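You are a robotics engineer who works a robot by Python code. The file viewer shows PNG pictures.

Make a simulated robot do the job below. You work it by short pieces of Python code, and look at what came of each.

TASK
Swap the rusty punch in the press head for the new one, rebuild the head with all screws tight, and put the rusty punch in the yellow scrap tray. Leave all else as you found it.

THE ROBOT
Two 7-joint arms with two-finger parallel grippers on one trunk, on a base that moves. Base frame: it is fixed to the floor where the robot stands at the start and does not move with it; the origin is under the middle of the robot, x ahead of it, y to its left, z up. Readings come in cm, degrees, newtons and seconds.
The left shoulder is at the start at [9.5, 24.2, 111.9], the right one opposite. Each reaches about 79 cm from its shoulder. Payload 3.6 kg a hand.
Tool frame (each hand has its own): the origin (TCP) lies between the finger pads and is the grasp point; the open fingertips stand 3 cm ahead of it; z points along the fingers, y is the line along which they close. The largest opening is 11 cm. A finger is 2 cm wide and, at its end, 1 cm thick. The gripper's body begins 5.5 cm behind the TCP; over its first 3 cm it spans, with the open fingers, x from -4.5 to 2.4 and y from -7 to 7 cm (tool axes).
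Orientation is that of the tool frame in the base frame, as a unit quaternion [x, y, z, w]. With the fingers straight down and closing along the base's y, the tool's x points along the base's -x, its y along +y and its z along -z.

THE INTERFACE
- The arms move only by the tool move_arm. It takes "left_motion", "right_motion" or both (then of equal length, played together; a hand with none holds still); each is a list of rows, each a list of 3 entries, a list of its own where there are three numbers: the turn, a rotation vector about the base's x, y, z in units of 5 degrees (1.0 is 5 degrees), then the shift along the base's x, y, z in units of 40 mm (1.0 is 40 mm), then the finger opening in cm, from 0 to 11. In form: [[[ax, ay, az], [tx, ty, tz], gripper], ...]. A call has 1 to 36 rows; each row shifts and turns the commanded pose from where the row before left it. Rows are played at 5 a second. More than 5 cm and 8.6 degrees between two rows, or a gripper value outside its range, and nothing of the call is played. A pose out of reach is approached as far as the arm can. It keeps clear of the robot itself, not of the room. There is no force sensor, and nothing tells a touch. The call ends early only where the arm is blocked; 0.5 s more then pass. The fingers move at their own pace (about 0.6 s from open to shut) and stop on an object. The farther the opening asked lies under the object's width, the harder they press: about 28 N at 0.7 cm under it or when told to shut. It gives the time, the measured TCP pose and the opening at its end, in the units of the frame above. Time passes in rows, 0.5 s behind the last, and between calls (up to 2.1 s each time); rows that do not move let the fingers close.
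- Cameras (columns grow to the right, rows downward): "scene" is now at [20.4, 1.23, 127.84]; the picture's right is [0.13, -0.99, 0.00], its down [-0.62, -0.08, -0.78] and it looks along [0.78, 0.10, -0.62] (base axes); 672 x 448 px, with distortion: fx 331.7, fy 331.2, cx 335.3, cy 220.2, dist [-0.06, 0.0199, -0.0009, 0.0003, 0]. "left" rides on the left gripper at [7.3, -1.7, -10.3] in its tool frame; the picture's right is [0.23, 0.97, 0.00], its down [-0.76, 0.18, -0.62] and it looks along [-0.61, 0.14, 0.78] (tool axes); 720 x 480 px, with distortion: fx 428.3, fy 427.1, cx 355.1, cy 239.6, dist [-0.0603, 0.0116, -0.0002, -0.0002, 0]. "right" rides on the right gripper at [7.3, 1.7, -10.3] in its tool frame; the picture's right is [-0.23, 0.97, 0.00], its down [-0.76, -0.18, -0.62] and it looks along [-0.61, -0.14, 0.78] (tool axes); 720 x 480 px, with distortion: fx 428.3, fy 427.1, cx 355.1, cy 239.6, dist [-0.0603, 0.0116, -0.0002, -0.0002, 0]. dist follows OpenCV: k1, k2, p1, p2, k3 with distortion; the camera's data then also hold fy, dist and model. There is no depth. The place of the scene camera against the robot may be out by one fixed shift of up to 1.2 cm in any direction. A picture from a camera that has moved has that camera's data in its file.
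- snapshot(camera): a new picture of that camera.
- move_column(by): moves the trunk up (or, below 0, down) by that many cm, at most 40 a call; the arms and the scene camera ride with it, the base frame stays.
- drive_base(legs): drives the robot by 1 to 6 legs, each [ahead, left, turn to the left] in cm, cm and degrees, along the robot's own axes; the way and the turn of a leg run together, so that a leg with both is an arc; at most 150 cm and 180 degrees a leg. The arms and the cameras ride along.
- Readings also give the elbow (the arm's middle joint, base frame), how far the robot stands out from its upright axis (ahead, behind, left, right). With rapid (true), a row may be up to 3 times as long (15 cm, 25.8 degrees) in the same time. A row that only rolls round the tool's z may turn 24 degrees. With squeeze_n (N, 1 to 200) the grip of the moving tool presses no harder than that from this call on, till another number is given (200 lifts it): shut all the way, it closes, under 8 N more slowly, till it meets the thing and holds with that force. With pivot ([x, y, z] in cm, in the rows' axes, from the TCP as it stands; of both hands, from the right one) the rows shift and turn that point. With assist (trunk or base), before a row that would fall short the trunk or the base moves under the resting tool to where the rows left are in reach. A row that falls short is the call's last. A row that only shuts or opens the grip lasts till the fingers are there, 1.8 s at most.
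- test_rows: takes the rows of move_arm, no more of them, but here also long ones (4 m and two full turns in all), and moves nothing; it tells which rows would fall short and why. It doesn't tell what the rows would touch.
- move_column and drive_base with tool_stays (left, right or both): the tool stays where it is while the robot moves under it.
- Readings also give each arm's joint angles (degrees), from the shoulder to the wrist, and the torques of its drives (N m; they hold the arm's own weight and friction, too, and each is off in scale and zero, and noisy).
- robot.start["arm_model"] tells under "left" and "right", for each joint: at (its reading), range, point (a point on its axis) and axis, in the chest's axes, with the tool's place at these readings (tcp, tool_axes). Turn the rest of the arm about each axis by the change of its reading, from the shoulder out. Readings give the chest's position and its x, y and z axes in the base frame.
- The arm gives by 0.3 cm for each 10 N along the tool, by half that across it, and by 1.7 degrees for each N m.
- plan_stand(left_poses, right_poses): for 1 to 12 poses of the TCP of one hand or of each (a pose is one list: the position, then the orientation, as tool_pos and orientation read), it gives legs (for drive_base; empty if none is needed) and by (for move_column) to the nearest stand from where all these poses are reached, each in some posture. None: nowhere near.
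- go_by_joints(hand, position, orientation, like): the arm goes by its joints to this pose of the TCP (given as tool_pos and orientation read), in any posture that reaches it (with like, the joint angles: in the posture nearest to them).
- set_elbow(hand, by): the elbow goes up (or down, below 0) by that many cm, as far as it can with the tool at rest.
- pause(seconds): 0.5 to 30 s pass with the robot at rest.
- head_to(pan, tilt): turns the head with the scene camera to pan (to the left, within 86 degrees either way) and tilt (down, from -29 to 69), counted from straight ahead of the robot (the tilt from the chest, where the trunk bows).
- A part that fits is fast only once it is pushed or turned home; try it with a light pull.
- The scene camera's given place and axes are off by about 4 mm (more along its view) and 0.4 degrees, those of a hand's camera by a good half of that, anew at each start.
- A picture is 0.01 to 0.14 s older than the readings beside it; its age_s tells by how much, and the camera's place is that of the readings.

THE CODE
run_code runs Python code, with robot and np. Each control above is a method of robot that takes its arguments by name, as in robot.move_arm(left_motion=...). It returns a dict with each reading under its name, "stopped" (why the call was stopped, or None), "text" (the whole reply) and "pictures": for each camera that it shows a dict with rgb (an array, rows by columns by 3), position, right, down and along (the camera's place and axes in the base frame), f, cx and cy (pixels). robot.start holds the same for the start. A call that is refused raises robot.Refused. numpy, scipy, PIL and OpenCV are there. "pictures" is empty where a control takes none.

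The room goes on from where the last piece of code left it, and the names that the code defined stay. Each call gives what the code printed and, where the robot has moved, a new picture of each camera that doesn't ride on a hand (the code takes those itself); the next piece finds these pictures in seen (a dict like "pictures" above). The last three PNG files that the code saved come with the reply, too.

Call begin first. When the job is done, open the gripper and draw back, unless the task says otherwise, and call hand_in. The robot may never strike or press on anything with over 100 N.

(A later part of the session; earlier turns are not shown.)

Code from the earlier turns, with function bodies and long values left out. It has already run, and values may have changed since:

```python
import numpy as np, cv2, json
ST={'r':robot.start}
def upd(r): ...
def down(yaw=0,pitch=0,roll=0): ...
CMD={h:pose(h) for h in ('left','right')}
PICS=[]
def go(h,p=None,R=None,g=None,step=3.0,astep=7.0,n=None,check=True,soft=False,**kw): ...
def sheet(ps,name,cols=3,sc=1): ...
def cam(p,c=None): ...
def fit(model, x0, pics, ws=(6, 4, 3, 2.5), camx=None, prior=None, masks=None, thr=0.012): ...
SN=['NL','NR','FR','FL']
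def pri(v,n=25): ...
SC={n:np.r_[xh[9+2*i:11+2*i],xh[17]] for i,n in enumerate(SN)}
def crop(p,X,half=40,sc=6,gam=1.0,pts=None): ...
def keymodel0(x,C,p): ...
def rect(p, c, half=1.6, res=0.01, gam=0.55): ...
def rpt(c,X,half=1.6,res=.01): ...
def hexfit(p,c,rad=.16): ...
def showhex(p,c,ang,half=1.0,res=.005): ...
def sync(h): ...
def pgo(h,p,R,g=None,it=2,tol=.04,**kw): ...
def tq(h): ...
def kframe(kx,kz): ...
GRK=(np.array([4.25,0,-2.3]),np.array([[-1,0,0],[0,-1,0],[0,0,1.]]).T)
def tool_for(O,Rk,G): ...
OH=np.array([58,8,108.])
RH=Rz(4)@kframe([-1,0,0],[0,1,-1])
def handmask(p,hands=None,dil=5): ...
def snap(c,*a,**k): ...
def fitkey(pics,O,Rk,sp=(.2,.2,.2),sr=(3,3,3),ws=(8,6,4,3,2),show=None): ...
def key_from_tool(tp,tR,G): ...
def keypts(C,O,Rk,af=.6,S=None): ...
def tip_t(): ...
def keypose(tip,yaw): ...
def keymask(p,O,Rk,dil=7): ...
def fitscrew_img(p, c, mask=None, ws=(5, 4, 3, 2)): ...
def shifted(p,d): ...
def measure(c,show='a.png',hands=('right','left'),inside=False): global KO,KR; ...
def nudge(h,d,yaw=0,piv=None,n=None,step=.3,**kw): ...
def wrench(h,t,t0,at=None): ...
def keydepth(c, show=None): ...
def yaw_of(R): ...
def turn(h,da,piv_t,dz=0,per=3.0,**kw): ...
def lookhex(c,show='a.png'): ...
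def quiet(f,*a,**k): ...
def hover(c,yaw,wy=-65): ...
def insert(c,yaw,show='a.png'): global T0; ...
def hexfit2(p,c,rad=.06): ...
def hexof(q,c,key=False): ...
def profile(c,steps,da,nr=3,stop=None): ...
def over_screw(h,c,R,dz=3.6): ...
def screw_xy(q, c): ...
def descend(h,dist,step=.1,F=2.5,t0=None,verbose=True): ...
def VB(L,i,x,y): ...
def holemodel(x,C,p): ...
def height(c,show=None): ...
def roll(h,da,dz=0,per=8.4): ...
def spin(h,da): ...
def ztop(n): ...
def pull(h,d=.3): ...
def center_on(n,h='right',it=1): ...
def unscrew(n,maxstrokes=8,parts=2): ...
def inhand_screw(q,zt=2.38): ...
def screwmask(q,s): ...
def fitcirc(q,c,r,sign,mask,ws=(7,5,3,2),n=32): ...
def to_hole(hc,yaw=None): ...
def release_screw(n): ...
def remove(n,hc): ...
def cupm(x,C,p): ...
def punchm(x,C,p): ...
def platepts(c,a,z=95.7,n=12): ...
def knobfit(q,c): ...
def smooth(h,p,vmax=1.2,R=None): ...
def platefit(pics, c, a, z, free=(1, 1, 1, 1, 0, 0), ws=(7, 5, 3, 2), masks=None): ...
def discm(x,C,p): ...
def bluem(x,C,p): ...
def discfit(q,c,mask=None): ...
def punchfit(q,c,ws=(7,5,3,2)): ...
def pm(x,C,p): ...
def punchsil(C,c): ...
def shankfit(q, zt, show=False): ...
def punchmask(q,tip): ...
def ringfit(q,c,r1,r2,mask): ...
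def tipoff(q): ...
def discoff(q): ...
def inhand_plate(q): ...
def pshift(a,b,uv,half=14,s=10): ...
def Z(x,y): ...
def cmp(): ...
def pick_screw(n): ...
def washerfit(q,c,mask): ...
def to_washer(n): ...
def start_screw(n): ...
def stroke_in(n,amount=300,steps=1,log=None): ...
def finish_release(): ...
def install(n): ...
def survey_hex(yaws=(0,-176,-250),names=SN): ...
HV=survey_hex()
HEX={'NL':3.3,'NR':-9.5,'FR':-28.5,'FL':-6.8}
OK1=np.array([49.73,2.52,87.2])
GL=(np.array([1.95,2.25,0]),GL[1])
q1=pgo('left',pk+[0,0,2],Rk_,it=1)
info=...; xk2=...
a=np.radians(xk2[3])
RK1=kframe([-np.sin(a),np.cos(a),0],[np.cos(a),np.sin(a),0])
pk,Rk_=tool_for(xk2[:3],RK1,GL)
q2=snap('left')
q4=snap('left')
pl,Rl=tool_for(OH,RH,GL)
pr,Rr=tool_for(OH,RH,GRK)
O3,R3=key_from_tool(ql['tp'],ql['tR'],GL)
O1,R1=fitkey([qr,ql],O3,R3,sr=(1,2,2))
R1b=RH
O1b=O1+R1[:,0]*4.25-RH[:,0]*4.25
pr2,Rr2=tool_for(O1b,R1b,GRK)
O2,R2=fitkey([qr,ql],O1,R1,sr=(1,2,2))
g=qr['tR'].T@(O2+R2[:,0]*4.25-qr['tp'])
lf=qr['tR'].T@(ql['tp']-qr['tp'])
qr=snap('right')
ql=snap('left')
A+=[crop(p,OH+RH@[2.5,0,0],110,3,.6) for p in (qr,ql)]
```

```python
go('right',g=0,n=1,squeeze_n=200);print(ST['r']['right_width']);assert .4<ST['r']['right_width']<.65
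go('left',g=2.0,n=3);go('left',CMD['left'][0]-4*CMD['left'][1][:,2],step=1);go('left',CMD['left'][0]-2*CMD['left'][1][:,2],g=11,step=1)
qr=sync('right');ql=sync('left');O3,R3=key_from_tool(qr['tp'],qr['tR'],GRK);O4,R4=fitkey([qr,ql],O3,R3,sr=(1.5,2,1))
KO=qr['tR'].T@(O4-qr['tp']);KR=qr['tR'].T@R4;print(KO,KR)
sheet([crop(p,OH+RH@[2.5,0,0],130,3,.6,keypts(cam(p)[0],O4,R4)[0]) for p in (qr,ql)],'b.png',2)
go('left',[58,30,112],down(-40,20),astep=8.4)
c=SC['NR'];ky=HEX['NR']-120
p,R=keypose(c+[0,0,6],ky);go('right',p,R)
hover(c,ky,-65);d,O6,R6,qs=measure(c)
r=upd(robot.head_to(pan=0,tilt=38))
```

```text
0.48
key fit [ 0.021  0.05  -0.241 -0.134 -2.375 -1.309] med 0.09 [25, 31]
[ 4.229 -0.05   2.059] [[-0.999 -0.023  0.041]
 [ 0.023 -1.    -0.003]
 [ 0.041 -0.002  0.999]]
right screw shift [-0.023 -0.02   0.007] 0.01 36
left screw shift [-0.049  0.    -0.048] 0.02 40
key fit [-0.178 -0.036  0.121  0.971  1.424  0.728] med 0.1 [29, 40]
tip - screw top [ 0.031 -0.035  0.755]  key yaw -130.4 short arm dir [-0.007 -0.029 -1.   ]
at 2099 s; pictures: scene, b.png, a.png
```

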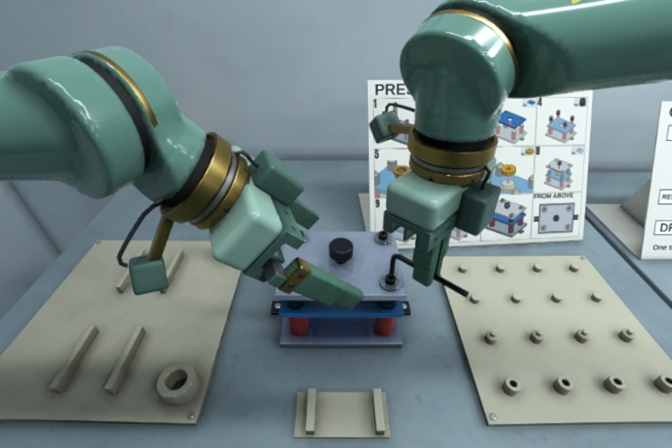

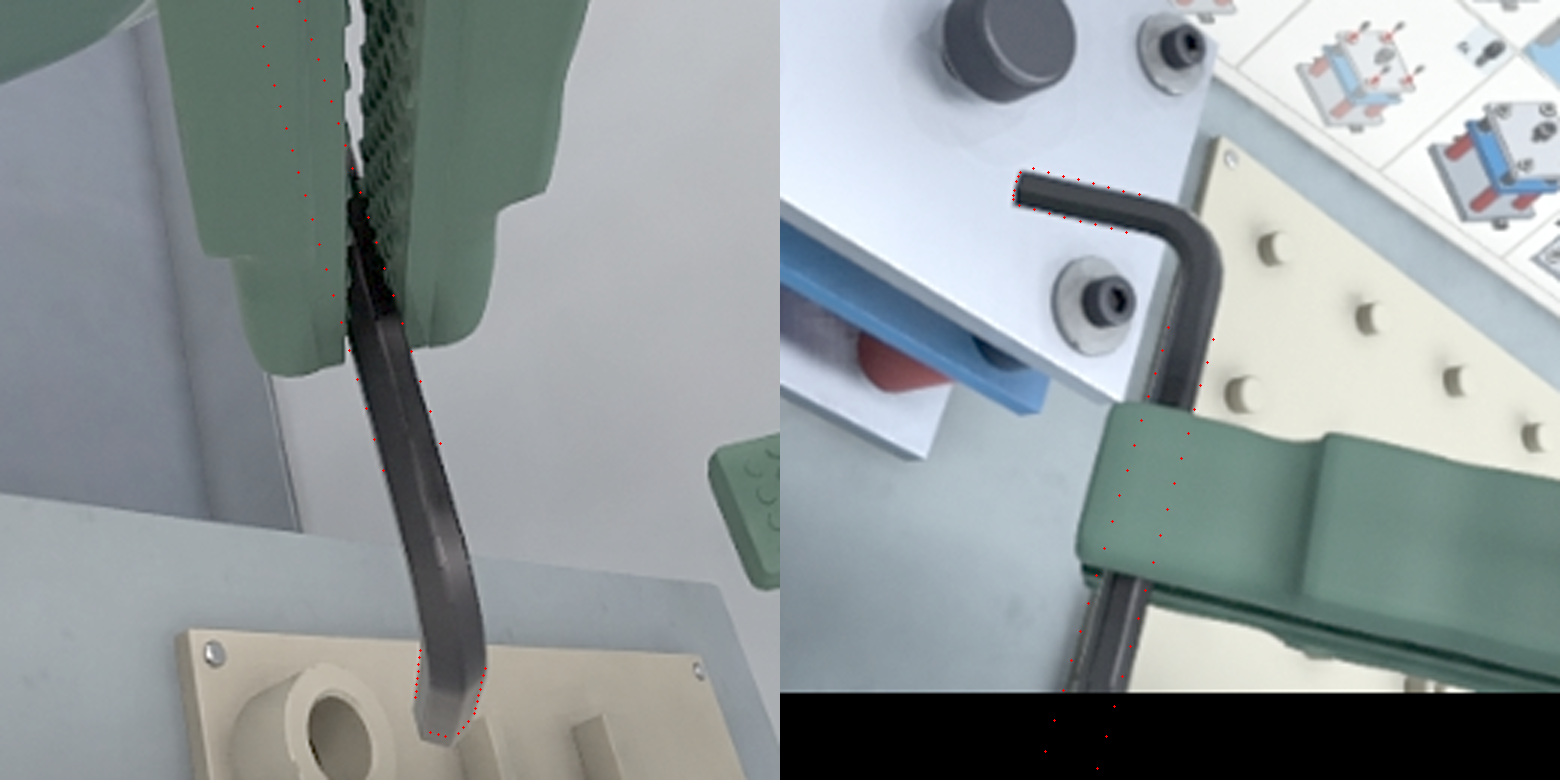

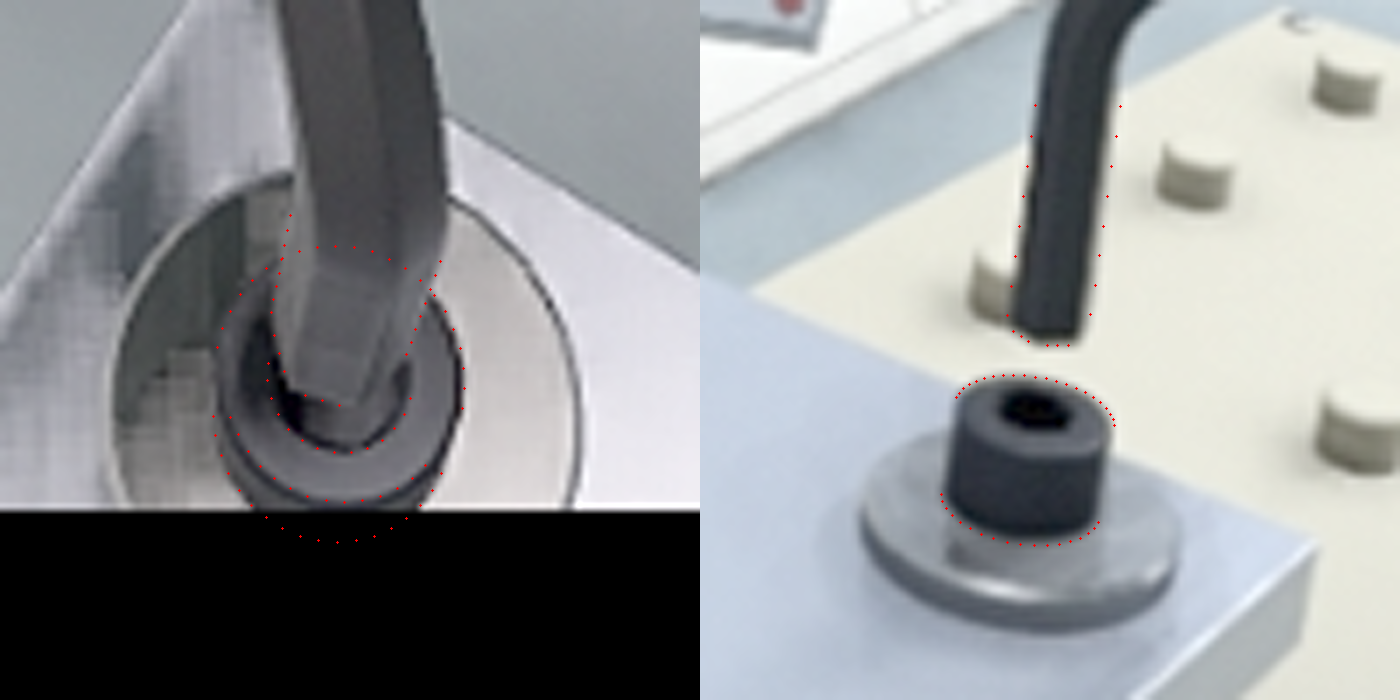

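```python
for i in range(2):
    KO=qs[0]['tR'].T@(O6-qs[0]['tp']);KR=qs[0]['tR'].T@R6
    p,R=keypose(c+[0,0,1.0],ky);sync('right');go('right',p,R,check=False);d,O6,R6,qs=measure(c,None)
print(KO,KR)
ok=insert(c,ky);print(ok)
if ok: prNR=profile(c,12,-3,3,stop=.25);keydepth(c,'b.png')
```

```text
right screw shift [ 0.089  0.115 -0.028] 0.04 30
left screw shift [-0.049  0.001 -0.048] 0.02 40
key fit [-0.007  0.002  0.086 -0.016  0.288  0.247] med 0.02 [28, 39]
tip - screw top [ 0.06  -0.025  0.99 ]  key yaw -129.6 short arm dir [-0.002 -0.005 -1.   ]
right screw shift [ 0.006  0.055 -0.005] 0.01 29
left screw shift [-0.049  0.    -0.047] 0.02 40
key fit [ 0.007  0.001  0.     0.045 -0.105  0.016] med 0.01 [29, 40]
tip - screw top [-0.051 -0.107  1.085]  key yaw -129.7 short arm dir [ 0.005  0.004 -1.   ]
[ 4.42  -0.019  2.258] [[-1.    -0.005  0.012]
 [ 0.006 -1.     0.014]
 [ 0.012  0.014  1.   ]]
 hover [-0.045 -0.103  1.088] -129.7 [ 0.006  0.004 -1.   ]
 near [-0.025  0.019  0.225]
 cmd depth -0.6 Fz -3.4 seen [ 0.048 -0.009 -0.492]
True
yaw -132.3  Mz -0.043  j7 0.045  Fz -1.6 Fxy [-1.3 -0.9]
yaw -135.0  Mz -0.139  j7 0.085  Fz -2.7 Fxy [-1.5  0.7]
yaw -138.0  Mz -0.161  j7 0.110  Fz -2.1 Fxy [-1.3  0.8]
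yaw -141.4  Mz -0.160  j7 0.095  Fz -1.9 Fxy [-1.3  1.4]
yaw -144.1  Mz -0.159  j7 0.133  Fz -2.1 Fxy [-2.5 -0.6]
yaw -146.9  Mz -0.129  j7 0.110  Fz -2.2 Fxy [-2.5 -0.8]
yaw -150.4  Mz -0.196  j7 0.138  Fz -2.4 Fxy [-1.8  0.9]
yaw -153.2  Mz -0.160  j7 0.120  Fz -2.3 Fxy [-2.3  0.2]
yaw -156.2  Mz -0.224  j7 0.133  Fz -2.0 Fxy [-2.6  1.5]
yaw -159.2  Mz -0.164  j7 0.180  Fz -4.2 Fxy [-2.2 -0.9]
yaw -162.1  Mz -0.109  j7 0.155  Fz -4.1 Fxy [-1.1 -1.2]
yaw -165.2  Mz -0.163  j7 0.140  Fz -2.0 Fxy [-1.2  0.6]
tip-top [ 0.001 -0.016 -0.504] slip [-0.01   0.012  0.068  0.392  0.547  0.315] yaw -165.5 dir [-0.001 -0.008 -1.   ]
at 2142 s; pictures: scene, a.png, b.png
```

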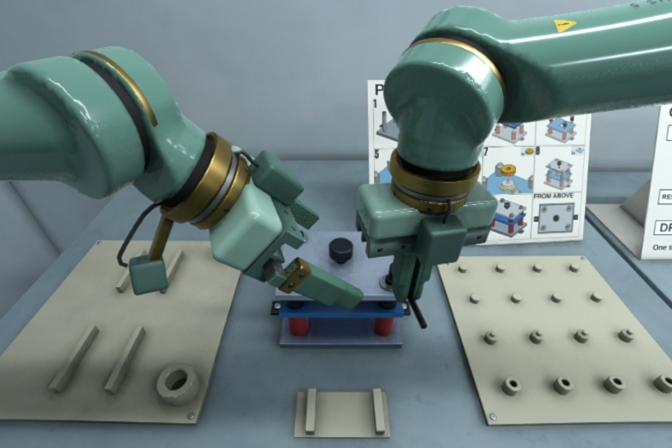

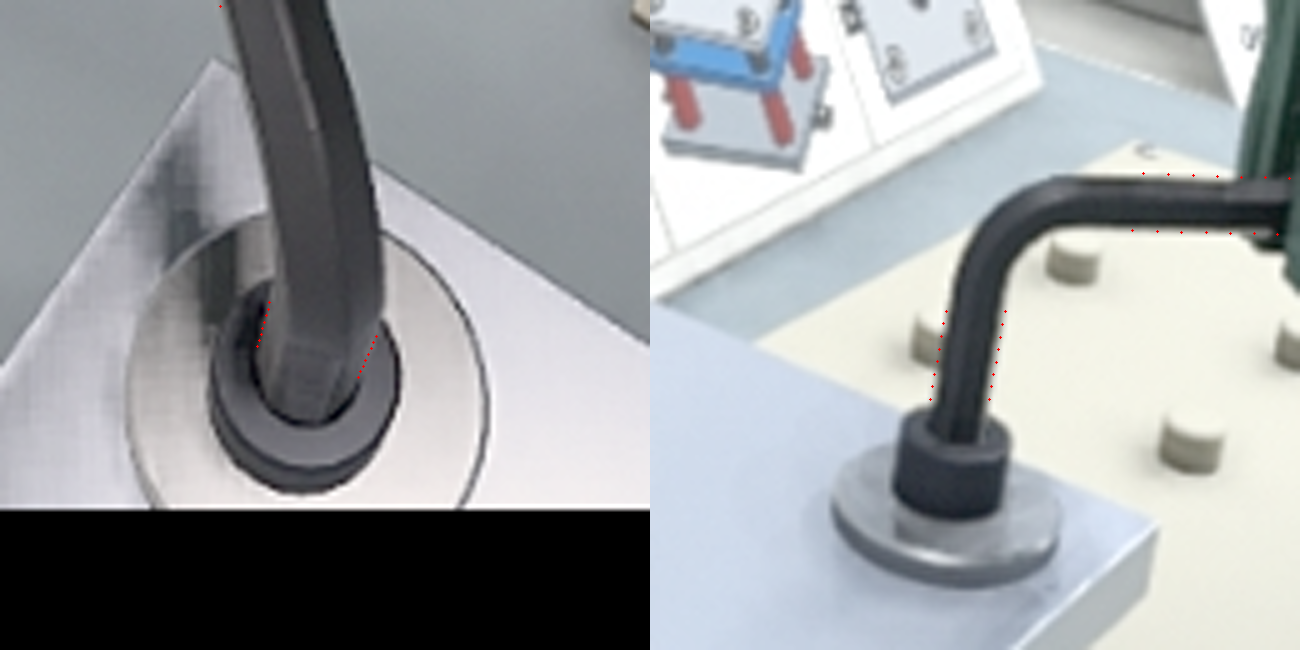

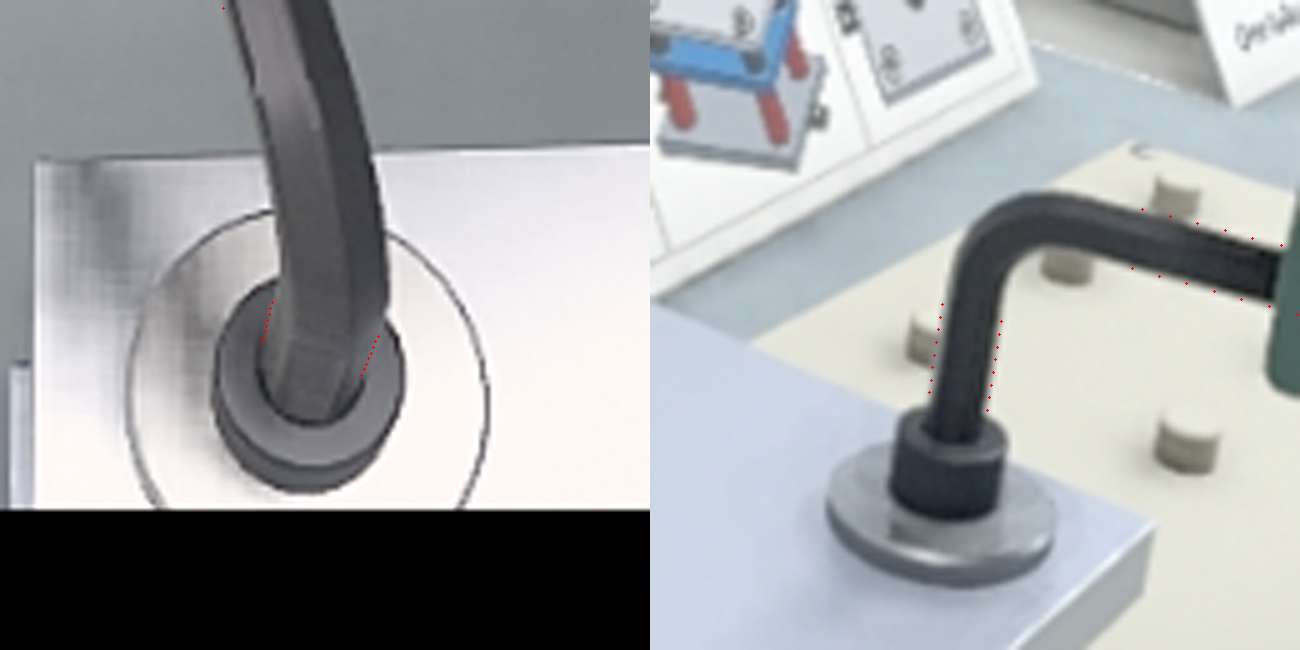

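```python
profile(c,2,-3,4,stop=.3)
def key_out(): turn('right',2.5,tip_t());nudge('right',[0,0,1.3],step=.25)
key_out();PROF={'NR':prNR}
def tighten(n,ky,wy):
    c=SC[n];hover(c,ky,wy);ok=insert(c,ky,None);assert ok
    PROF[n]=profile(c,7,-6,4,stop=.3);keydepth(c,'a.png');key_out()
tighten('FL',HEX['FL']-120,-55)
```

```text
yaw -167.9  Mz -0.114  j7 0.152  Fz -1.9 Fxy [-1.3 -0.8]
yaw -171.3  Mz -0.157  j7 0.168  Fz -4.5 Fxy [-2.  -0.2]
 hover [-0.017 -0.058  1.115] -126.8 [ 0.019  0.002 -1.   ]
 near [ 0.111 -0.008  0.223]
 near [-0.017 -0.007  0.258]
 cmd depth -0.6 Fz -4.6 seen [ 0.013 -0.014 -0.511]
yaw -132.3  Mz -0.140  j7 0.052  Fz -3.9 Fxy [-2.3  1. ]
yaw -138.7  Mz -0.136  j7 0.038  Fz -4.0 Fxy [-1.4  2.1]
yaw -144.8  Mz -0.168  j7 0.056  Fz -4.4 Fxy [-3.8  0.6]
yaw -150.7  Mz -0.152  j7 0.044  Fz -4.5 Fxy [-3.1  1.3]
yaw -156.5  Mz -0.150  j7 0.104  Fz -4.5 Fxy [-2.7  0.2]
yaw -162.8  Mz -0.156  j7 0.106  Fz -4.7 Fxy [-3.   0.5]
yaw -168.6  Mz -0.125  j7 0.130  Fz -4.7 Fxy [-3.9 -0.7]
tip-top [-0.021 -0.004 -0.502] slip [ 0.003 -0.01  -0.051 -0.032  0.216  0.765] yaw -169.3 dir [ 0.008 -0.002 -1.   ]
at 2193 s; pictures: scene, a.png
```

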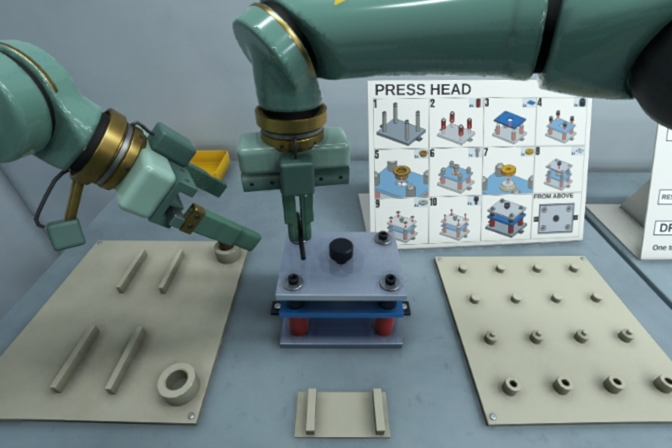

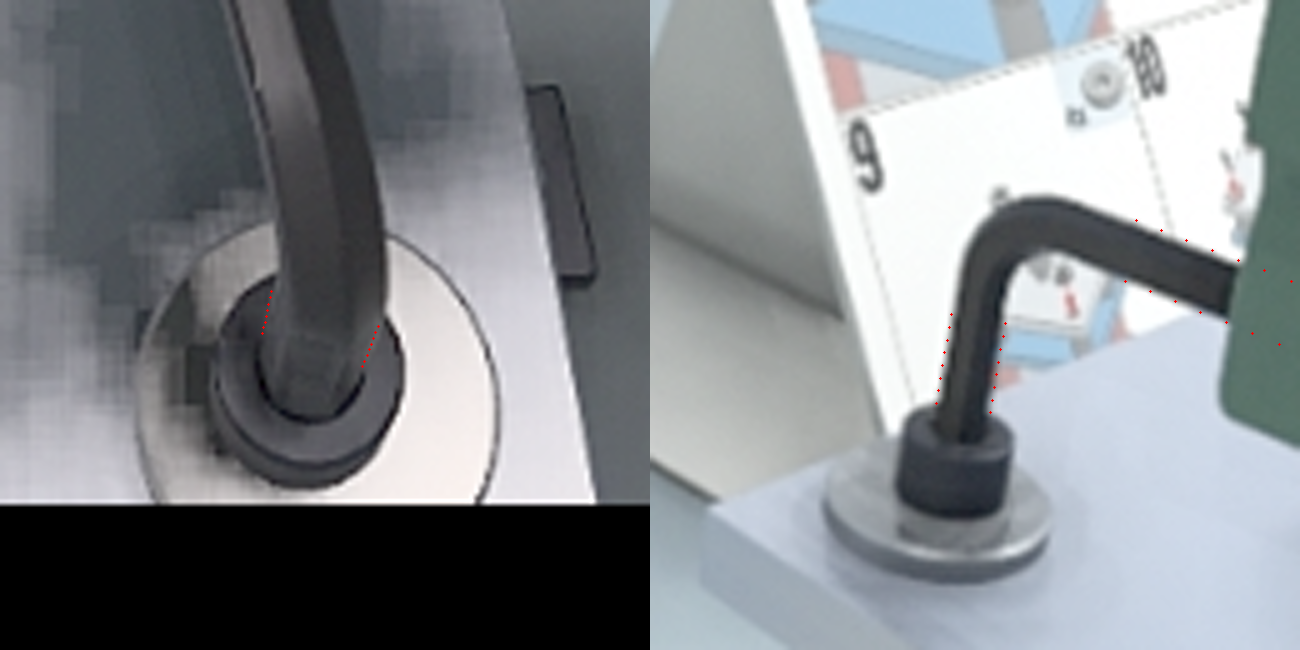

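```python
a,im=lookhex(SC['FL'],'b.png')
tighten('FR',HEX['FR']-120,-55)
a,im=lookhex(SC['FR'],'c.png')
```

```text
hex 16.161075107290955 0.7212956374403513 [ 0.024 -0.034  0.   ]
 hover [ 0.027 -0.062  1.187] -148.4 [ 0.018 -0.017 -1.   ]
 near [-0.031 -0.053  0.215]
 near [-0.035 -0.049  0.214]
 near [-0.07   0.127  0.207]
 near [ 0.091 -0.049  0.173]
 cmd depth -0.72 Fz -4.1 seen [ 0.039 -0.015 -0.479]
yaw -154.4  Mz -0.147  j7 0.026  Fz -4.1 Fxy [-0.5  3.3]
yaw -160.2  Mz -0.142  j7 0.108  Fz -4.4 Fxy [-1.1  0.7]
yaw -166.4  Mz -0.134  j7 0.108  Fz -4.1 Fxy [-1.6  0.6]
yaw -172.4  Mz -0.168  j7 0.144  Fz -4.3 Fxy [-2.   0.6]
yaw -178.4  Mz -0.180  j7 0.162  Fz -4.7 Fxy [-2.5  0.7]
yaw 175.5  Mz -0.164  j7 0.202  Fz -4.1 Fxy [-1.4 -0.4]
yaw 169.6  Mz -0.105  j7 0.160  Fz -3.6 Fxy [-1.2 -0.8]
tip-top [ 0.024 -0.034 -0.517] slip [-0.037  0.009 -0.012  0.913 -0.391  0.083] yaw 169.5 dir [ 0.009 -0.019 -1.   ]
hex -23.69449636603602 0.6348040522196942 [ 0.011 -0.035  0.   ]
at 2242 s; pictures: scene, b.png, a.png, c.png
```

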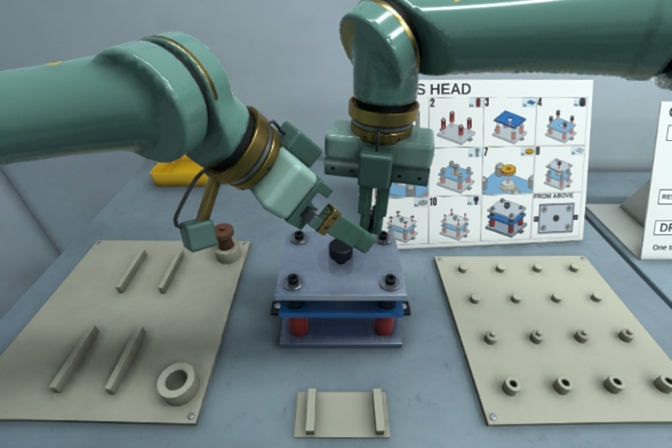

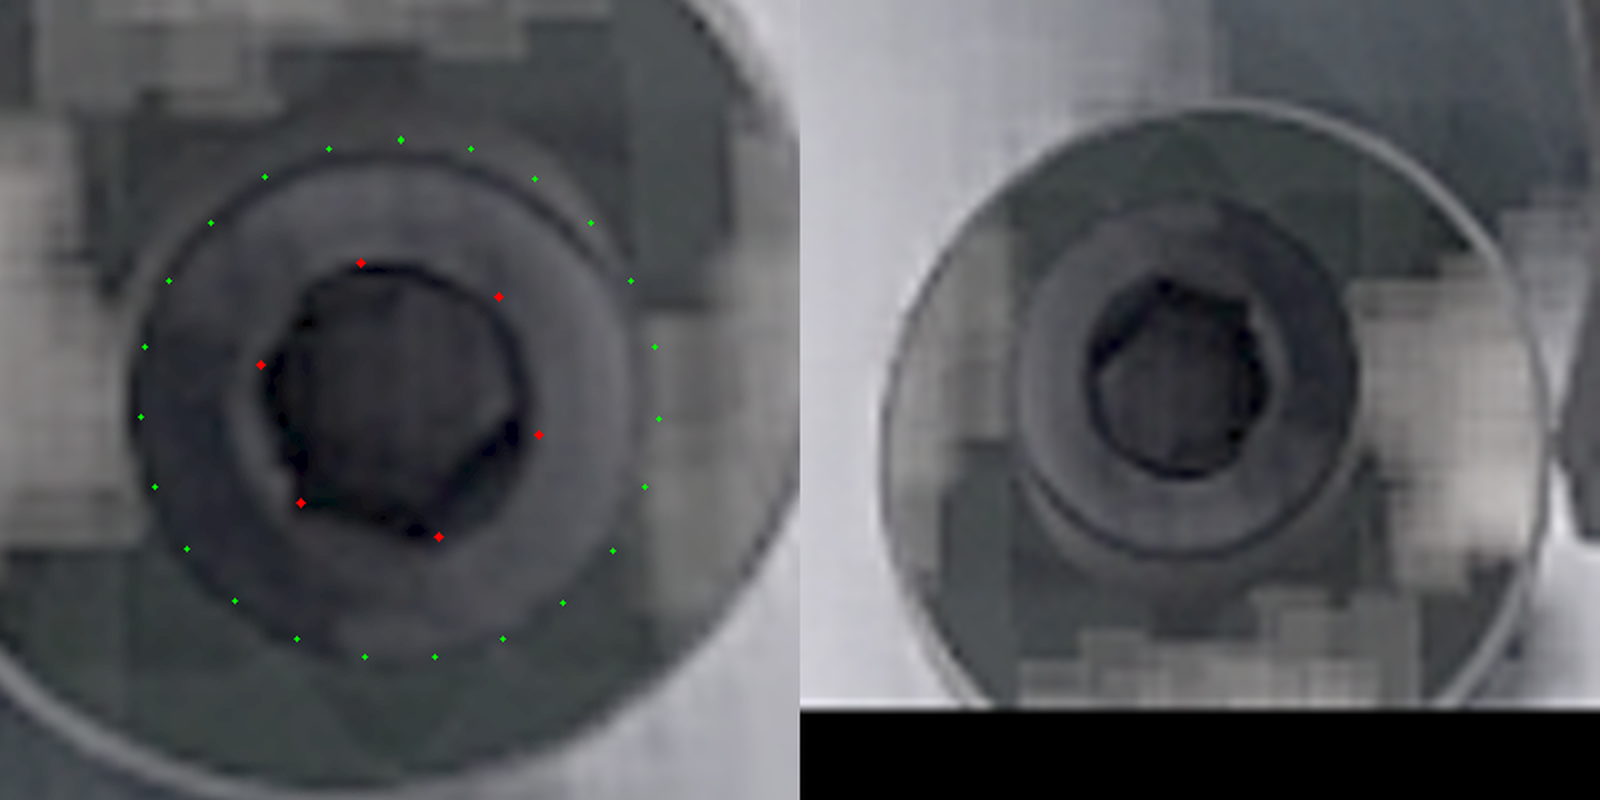

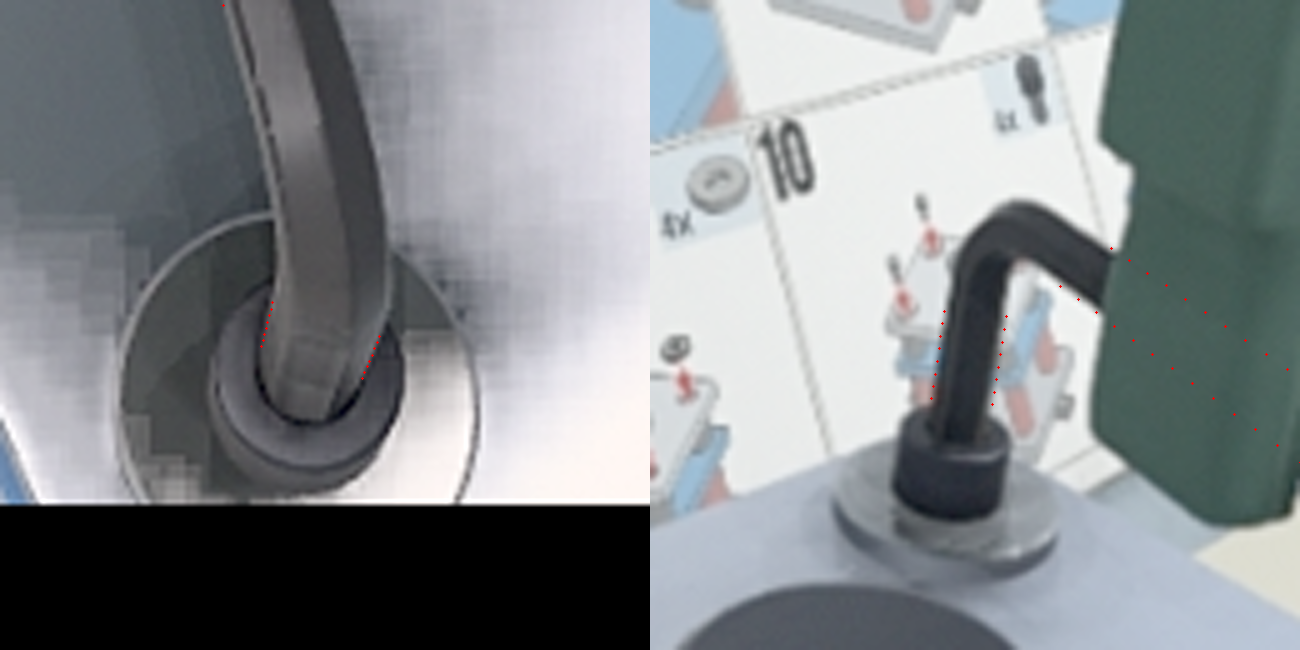

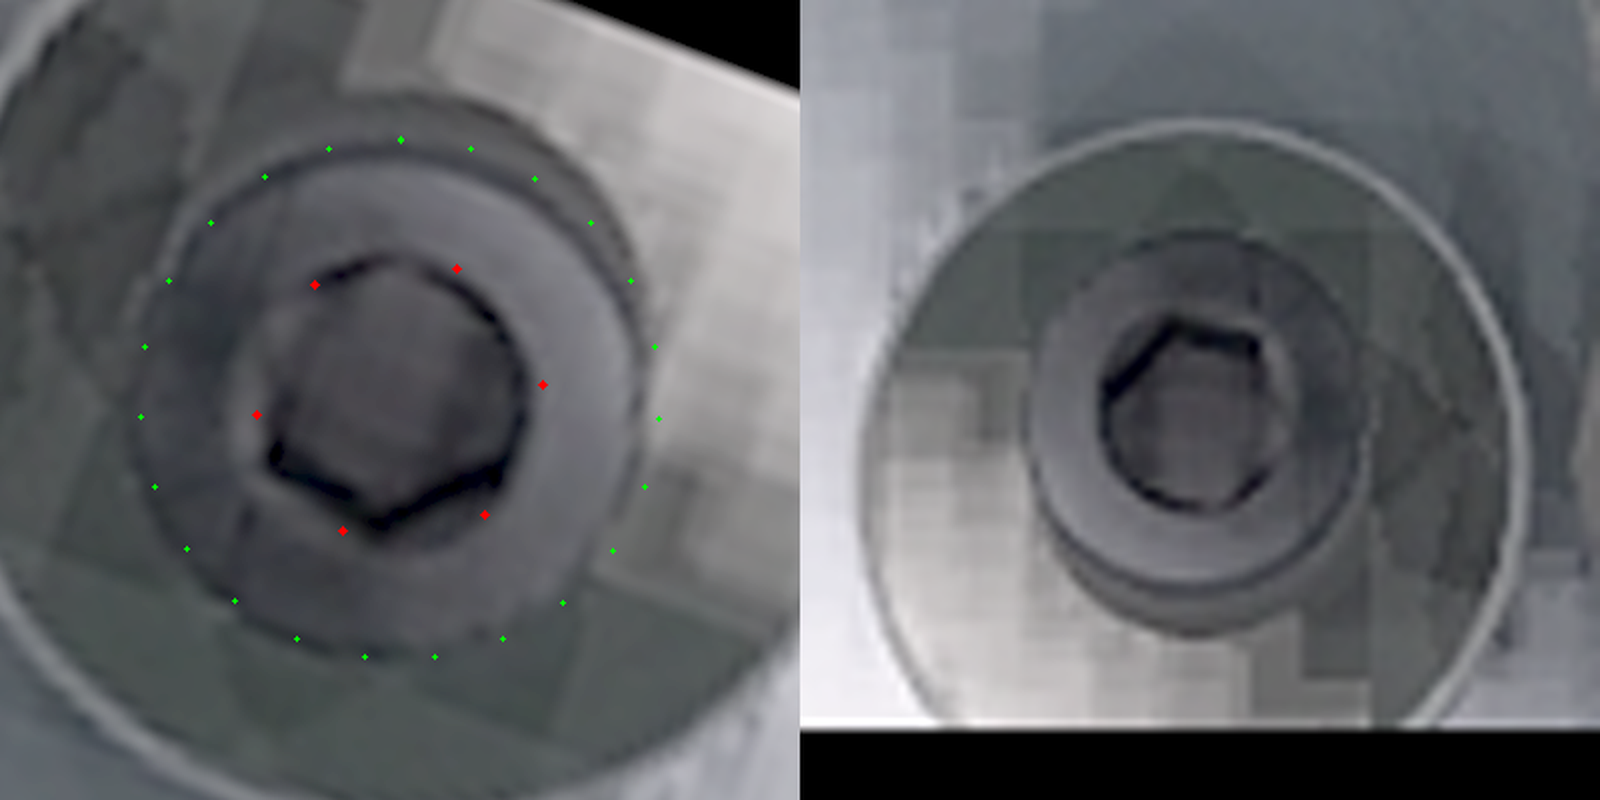

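```python
tighten('NL',HEX['NL']-120,-65)
a,im=lookhex(SC['NL'],'b.png')
```

```text
hover [-0.01  -0.055  1.26 ] -117.2 [ 0.019  0.01  -1.   ]
 near [0.006 0.029 0.225]
 cmd depth -0.72 Fz -3.4 seen [ 0.021  0.017 -0.51 ]
yaw -122.3  Mz -0.137  j7 0.102  Fz -4.0 Fxy [-1.3  0.2]
yaw -128.3  Mz -0.142  j7 0.136  Fz -6.3 Fxy [-1.2 -0.7]
yaw -134.0  Mz -0.133  j7 0.080  Fz -6.6 Fxy [-0.8  1.4]
yaw -140.1  Mz -0.125  j7 0.090  Fz -4.8 Fxy [-1.6  0.1]
yaw -146.1  Mz -0.155  j7 0.138  Fz -4.8 Fxy [-1.2 -0. ]
yaw -152.1  Mz -0.175  j7 0.134  Fz -4.6 Fxy [-1.1  0.9]
yaw -158.1  Mz -0.130  j7 0.182  Fz -4.7 Fxy [-1.6 -1.6]
tip-top [ 0.017 -0.015 -0.535] slip [-0.01   0.028  0.007  0.849 -0.43  -0.024] yaw -158.1 dir [ 0.019 -0.007 -1.   ]
hex 22.18950971584823 0.46563181435233586 [ 0.032 -0.03   0.   ]
at 2288 s; pictures: scene, a.png, b.png
```

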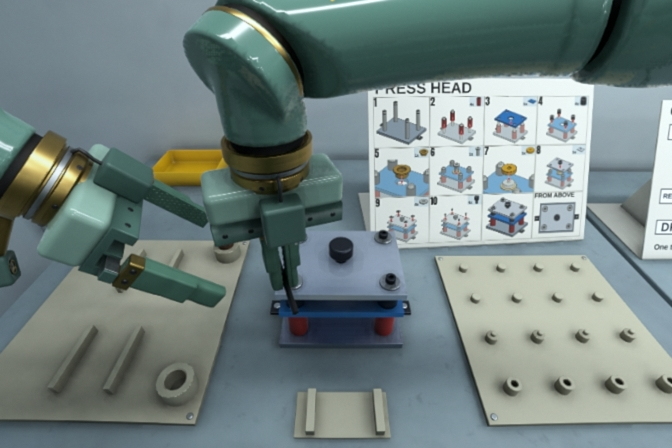

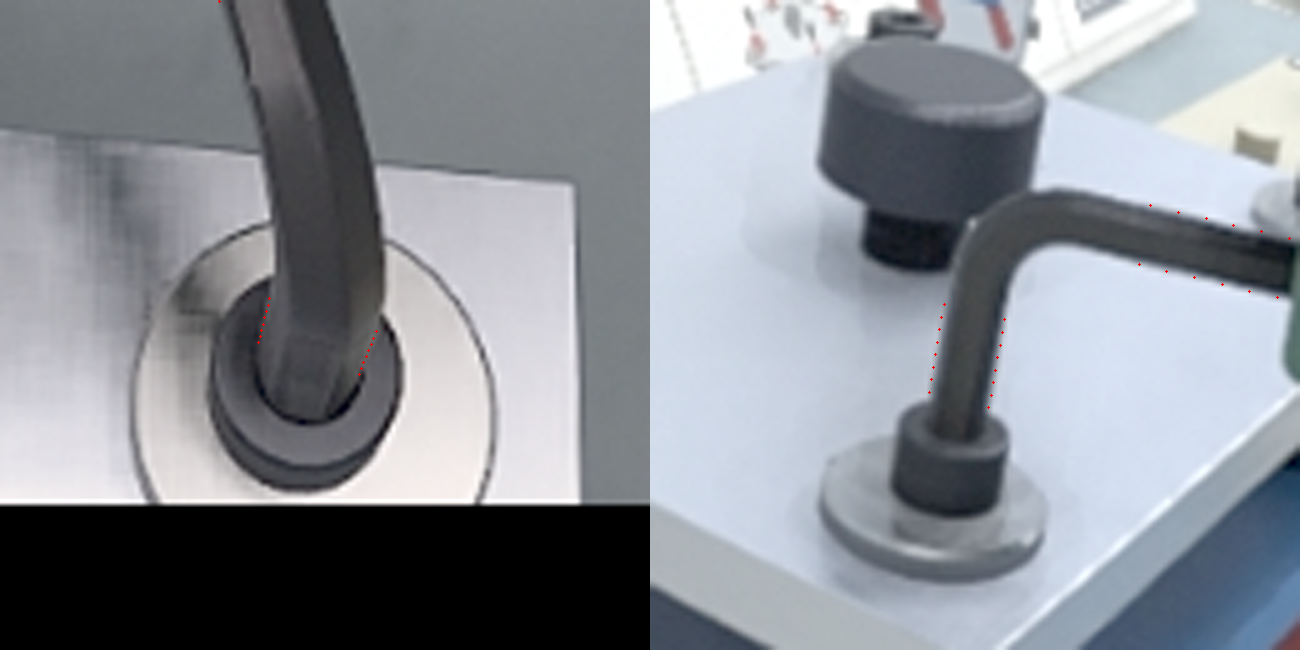

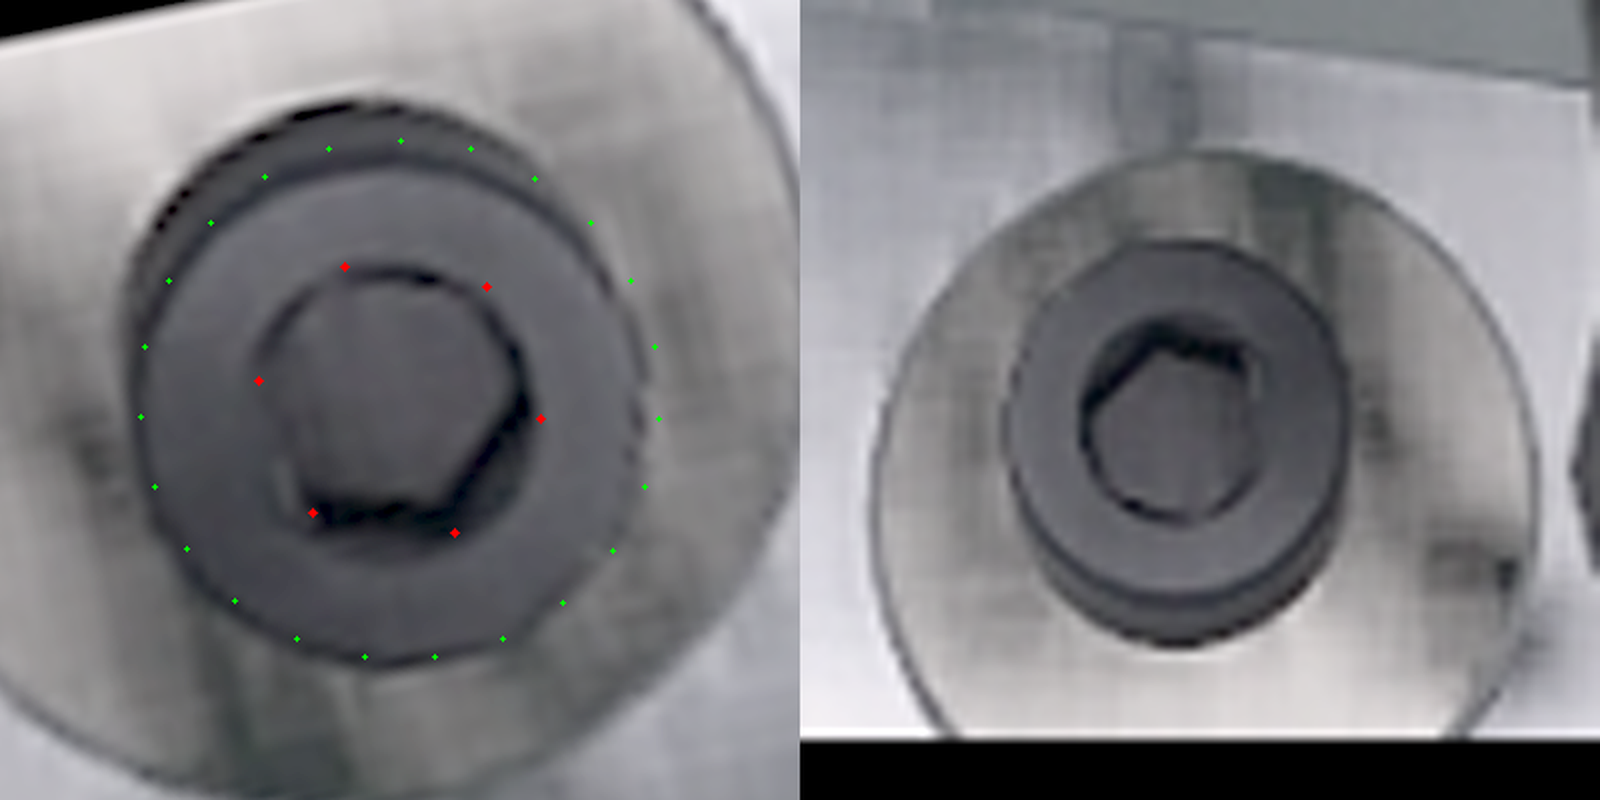

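```python
h0=PICS[-1];RP=(CMD['right'][0].copy(),CMD['right'][1].copy())
go('right',CMD['right'][0]+[0,0,5]);go('right',[56,-20,112],down(-150),astep=8)
c=SC['NL'];R=down(-30)
go('left',[58,18,108],down(-50,15));go('left',[c[0],c[1],104],R,g=2.8)
q=over_screw('left',c,R);cs,info=screw_xy(q,c);CMD['left']=(q['tp'],q['tR']);go('left',[cs[0],cs[1],99.3],R,step=.6,check=False);q1=snap('left')
go('left',g=0,n=1,squeeze_n=200);print(ST['r']['left_width'],tq('left'))
for i in range(3): turn('left',10,[0,0,0],per=5);print(tq('left')[6],ST['r']['left_width'])
go('left',g=2.8,n=3);turn('left',-30,[0,0,0],per=8);q2=snap('left')
nudge('left',[0,0,3],step=1);go('left',[58,20,109]);go('left',[54,32,110],down(-40,15),g=11)
go('right',RP[0]+[0,0,5],RP[1],astep=8);go('right',RP[0],RP[1],step=1.5);a,im=lookhex(c,None);h1=PICS[-1]
sheet([crop(p,c,28,9,.55) for p in (q1,q2,h0,h1)],'a.png',2,1.3)
```

```text
1.15 [12.37  1.15  8.09 -1.08 -0.19  0.01 -0.03]
0.13 1.16
0.11 1.21
0.15 1.22
hex 23.467940686147443 0.4482774252221598 [ 0.022 -0.03   0.   ]
at 2313 s; pictures: scene, a.png
```

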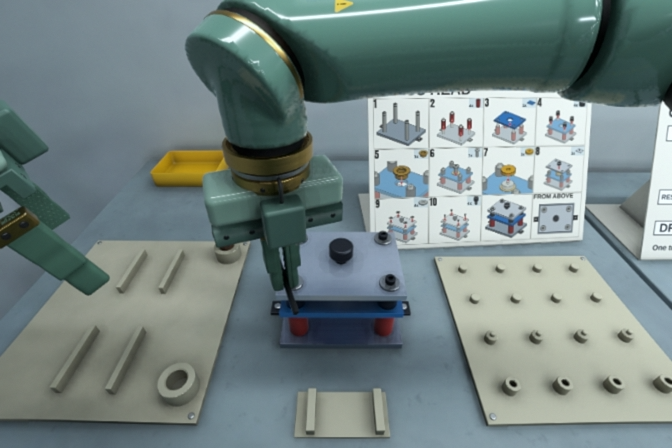

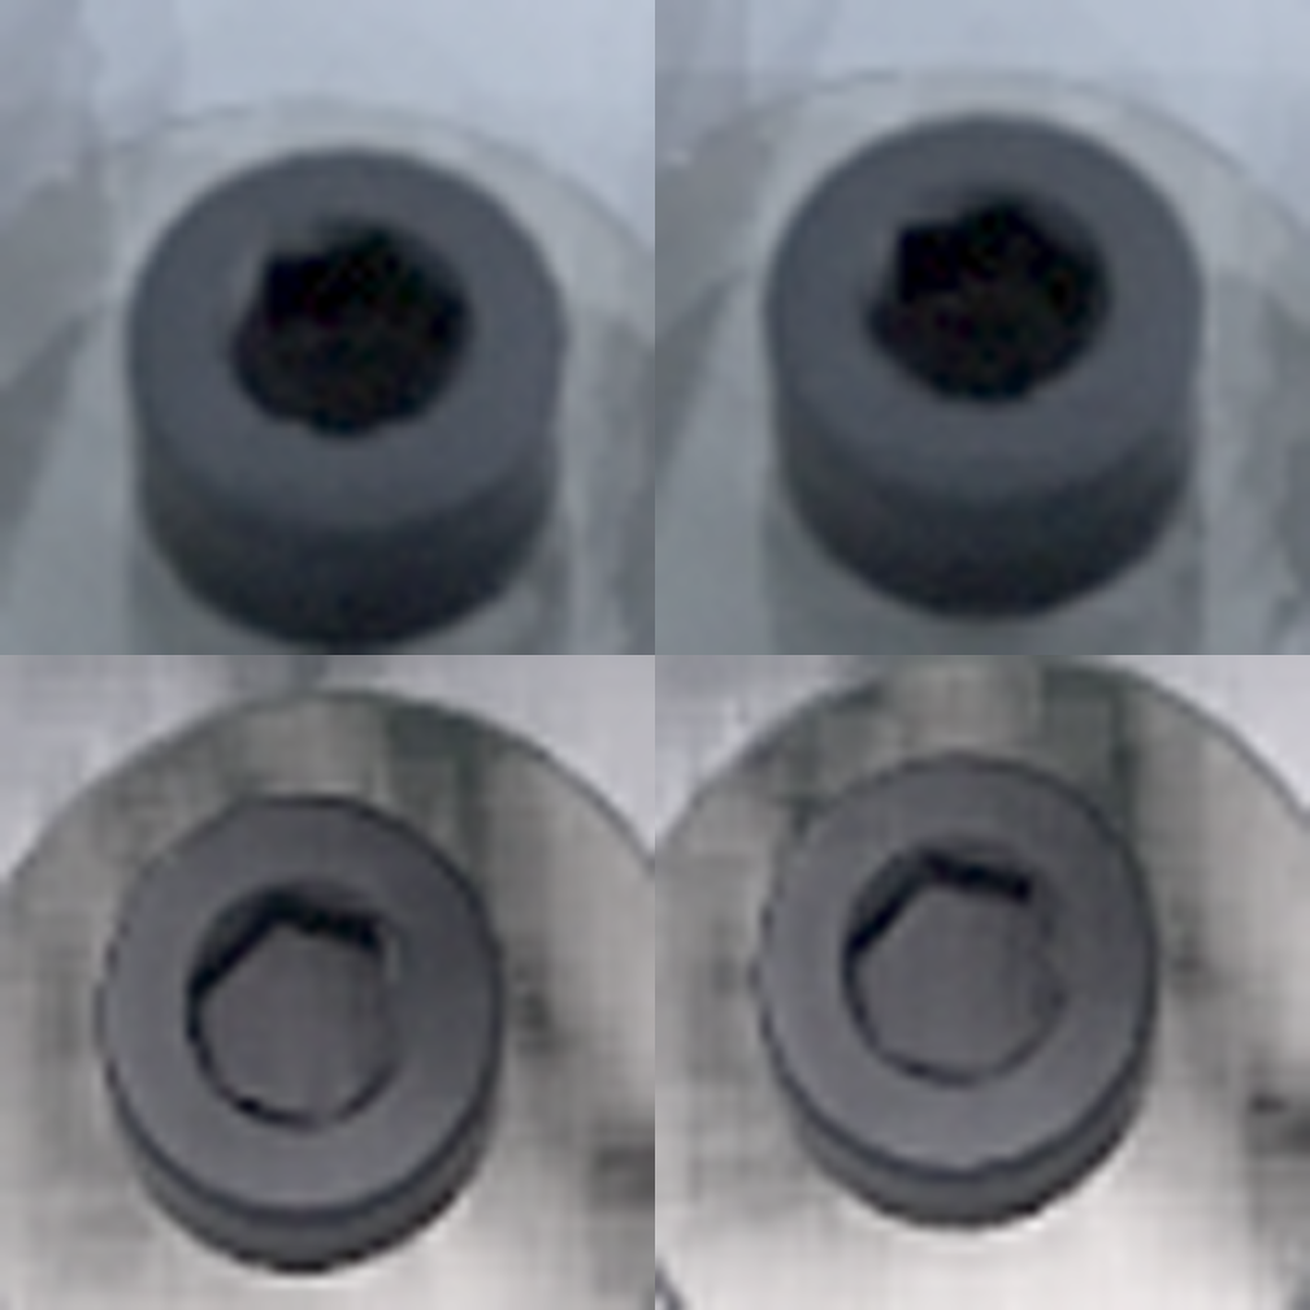

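```python
A=[]
for q in (h0,h1):
    d,info=fitscrew_img(q,c,keymask(q,q['tp']+q['tR']@KO,q['tR']@KR));q2=shifted(q,d)
    im=rect(q2,c-[0,0,.5],.5,.00125,.5)
    for k in range(6):
        a=np.radians(30+60*k);cv2.circle(im,rpt(c,c+.355*np.array([np.cos(a),np.sin(a),0]),.5,.00125),3,(255,0,0),-1)
    A.append(im)
sheet(A,'a.png',2)
```

```text
at 2313 s; pictures: a.png
```

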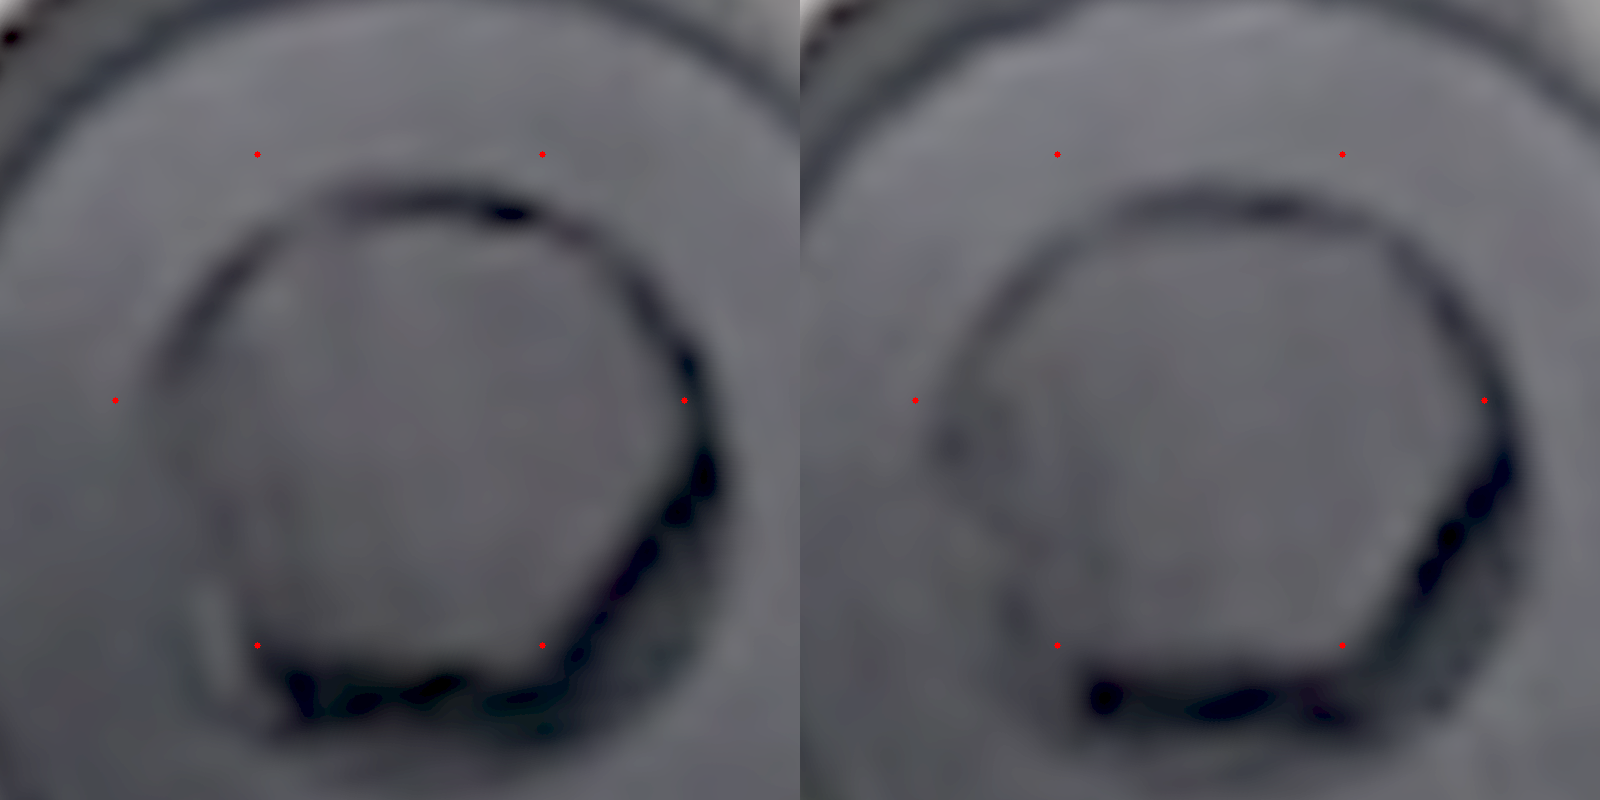

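```python
ky=-150.5;hover(c,ky,-65);ok=insert(c,ky,None);assert ok
profile(c,3,-5,4,stop=.3);keydepth(c,'a.png');key_out();a,im=lookhex(c,'b.png')
```

```text
hover [ 0.021 -0.072  1.351] -150.8 [ 0.024 -0.005 -1.   ]
 near [ 0.05  -0.015  0.178]
 near [-0.028 -0.01  -0.018]
 cmd depth -0.72 Fz -0.9 seen [-0.001 -0.017 -0.529]
yaw -155.1  Mz -0.037  j7 0.058  Fz -1.6 Fxy [0.9 0.6]
yaw -160.1  Mz -0.137  j7 0.158  Fz -2.1 Fxy [-0.4 -0.1]
yaw -165.0  Mz -0.181  j7 0.136  Fz -2.1 Fxy [-2.1  1. ]
tip-top [ 0.017 -0.025 -0.522] slip [-0.01   0.027 -0.026  1.444 -0.517 -0.183] yaw -164.8 dir [ 0.02  -0.022 -1.   ]
hex 19.874918718615795 0.5939096509727598 [ 0.026 -0.025  0.   ]
at 2346 s; pictures: scene, a.png, b.png
```

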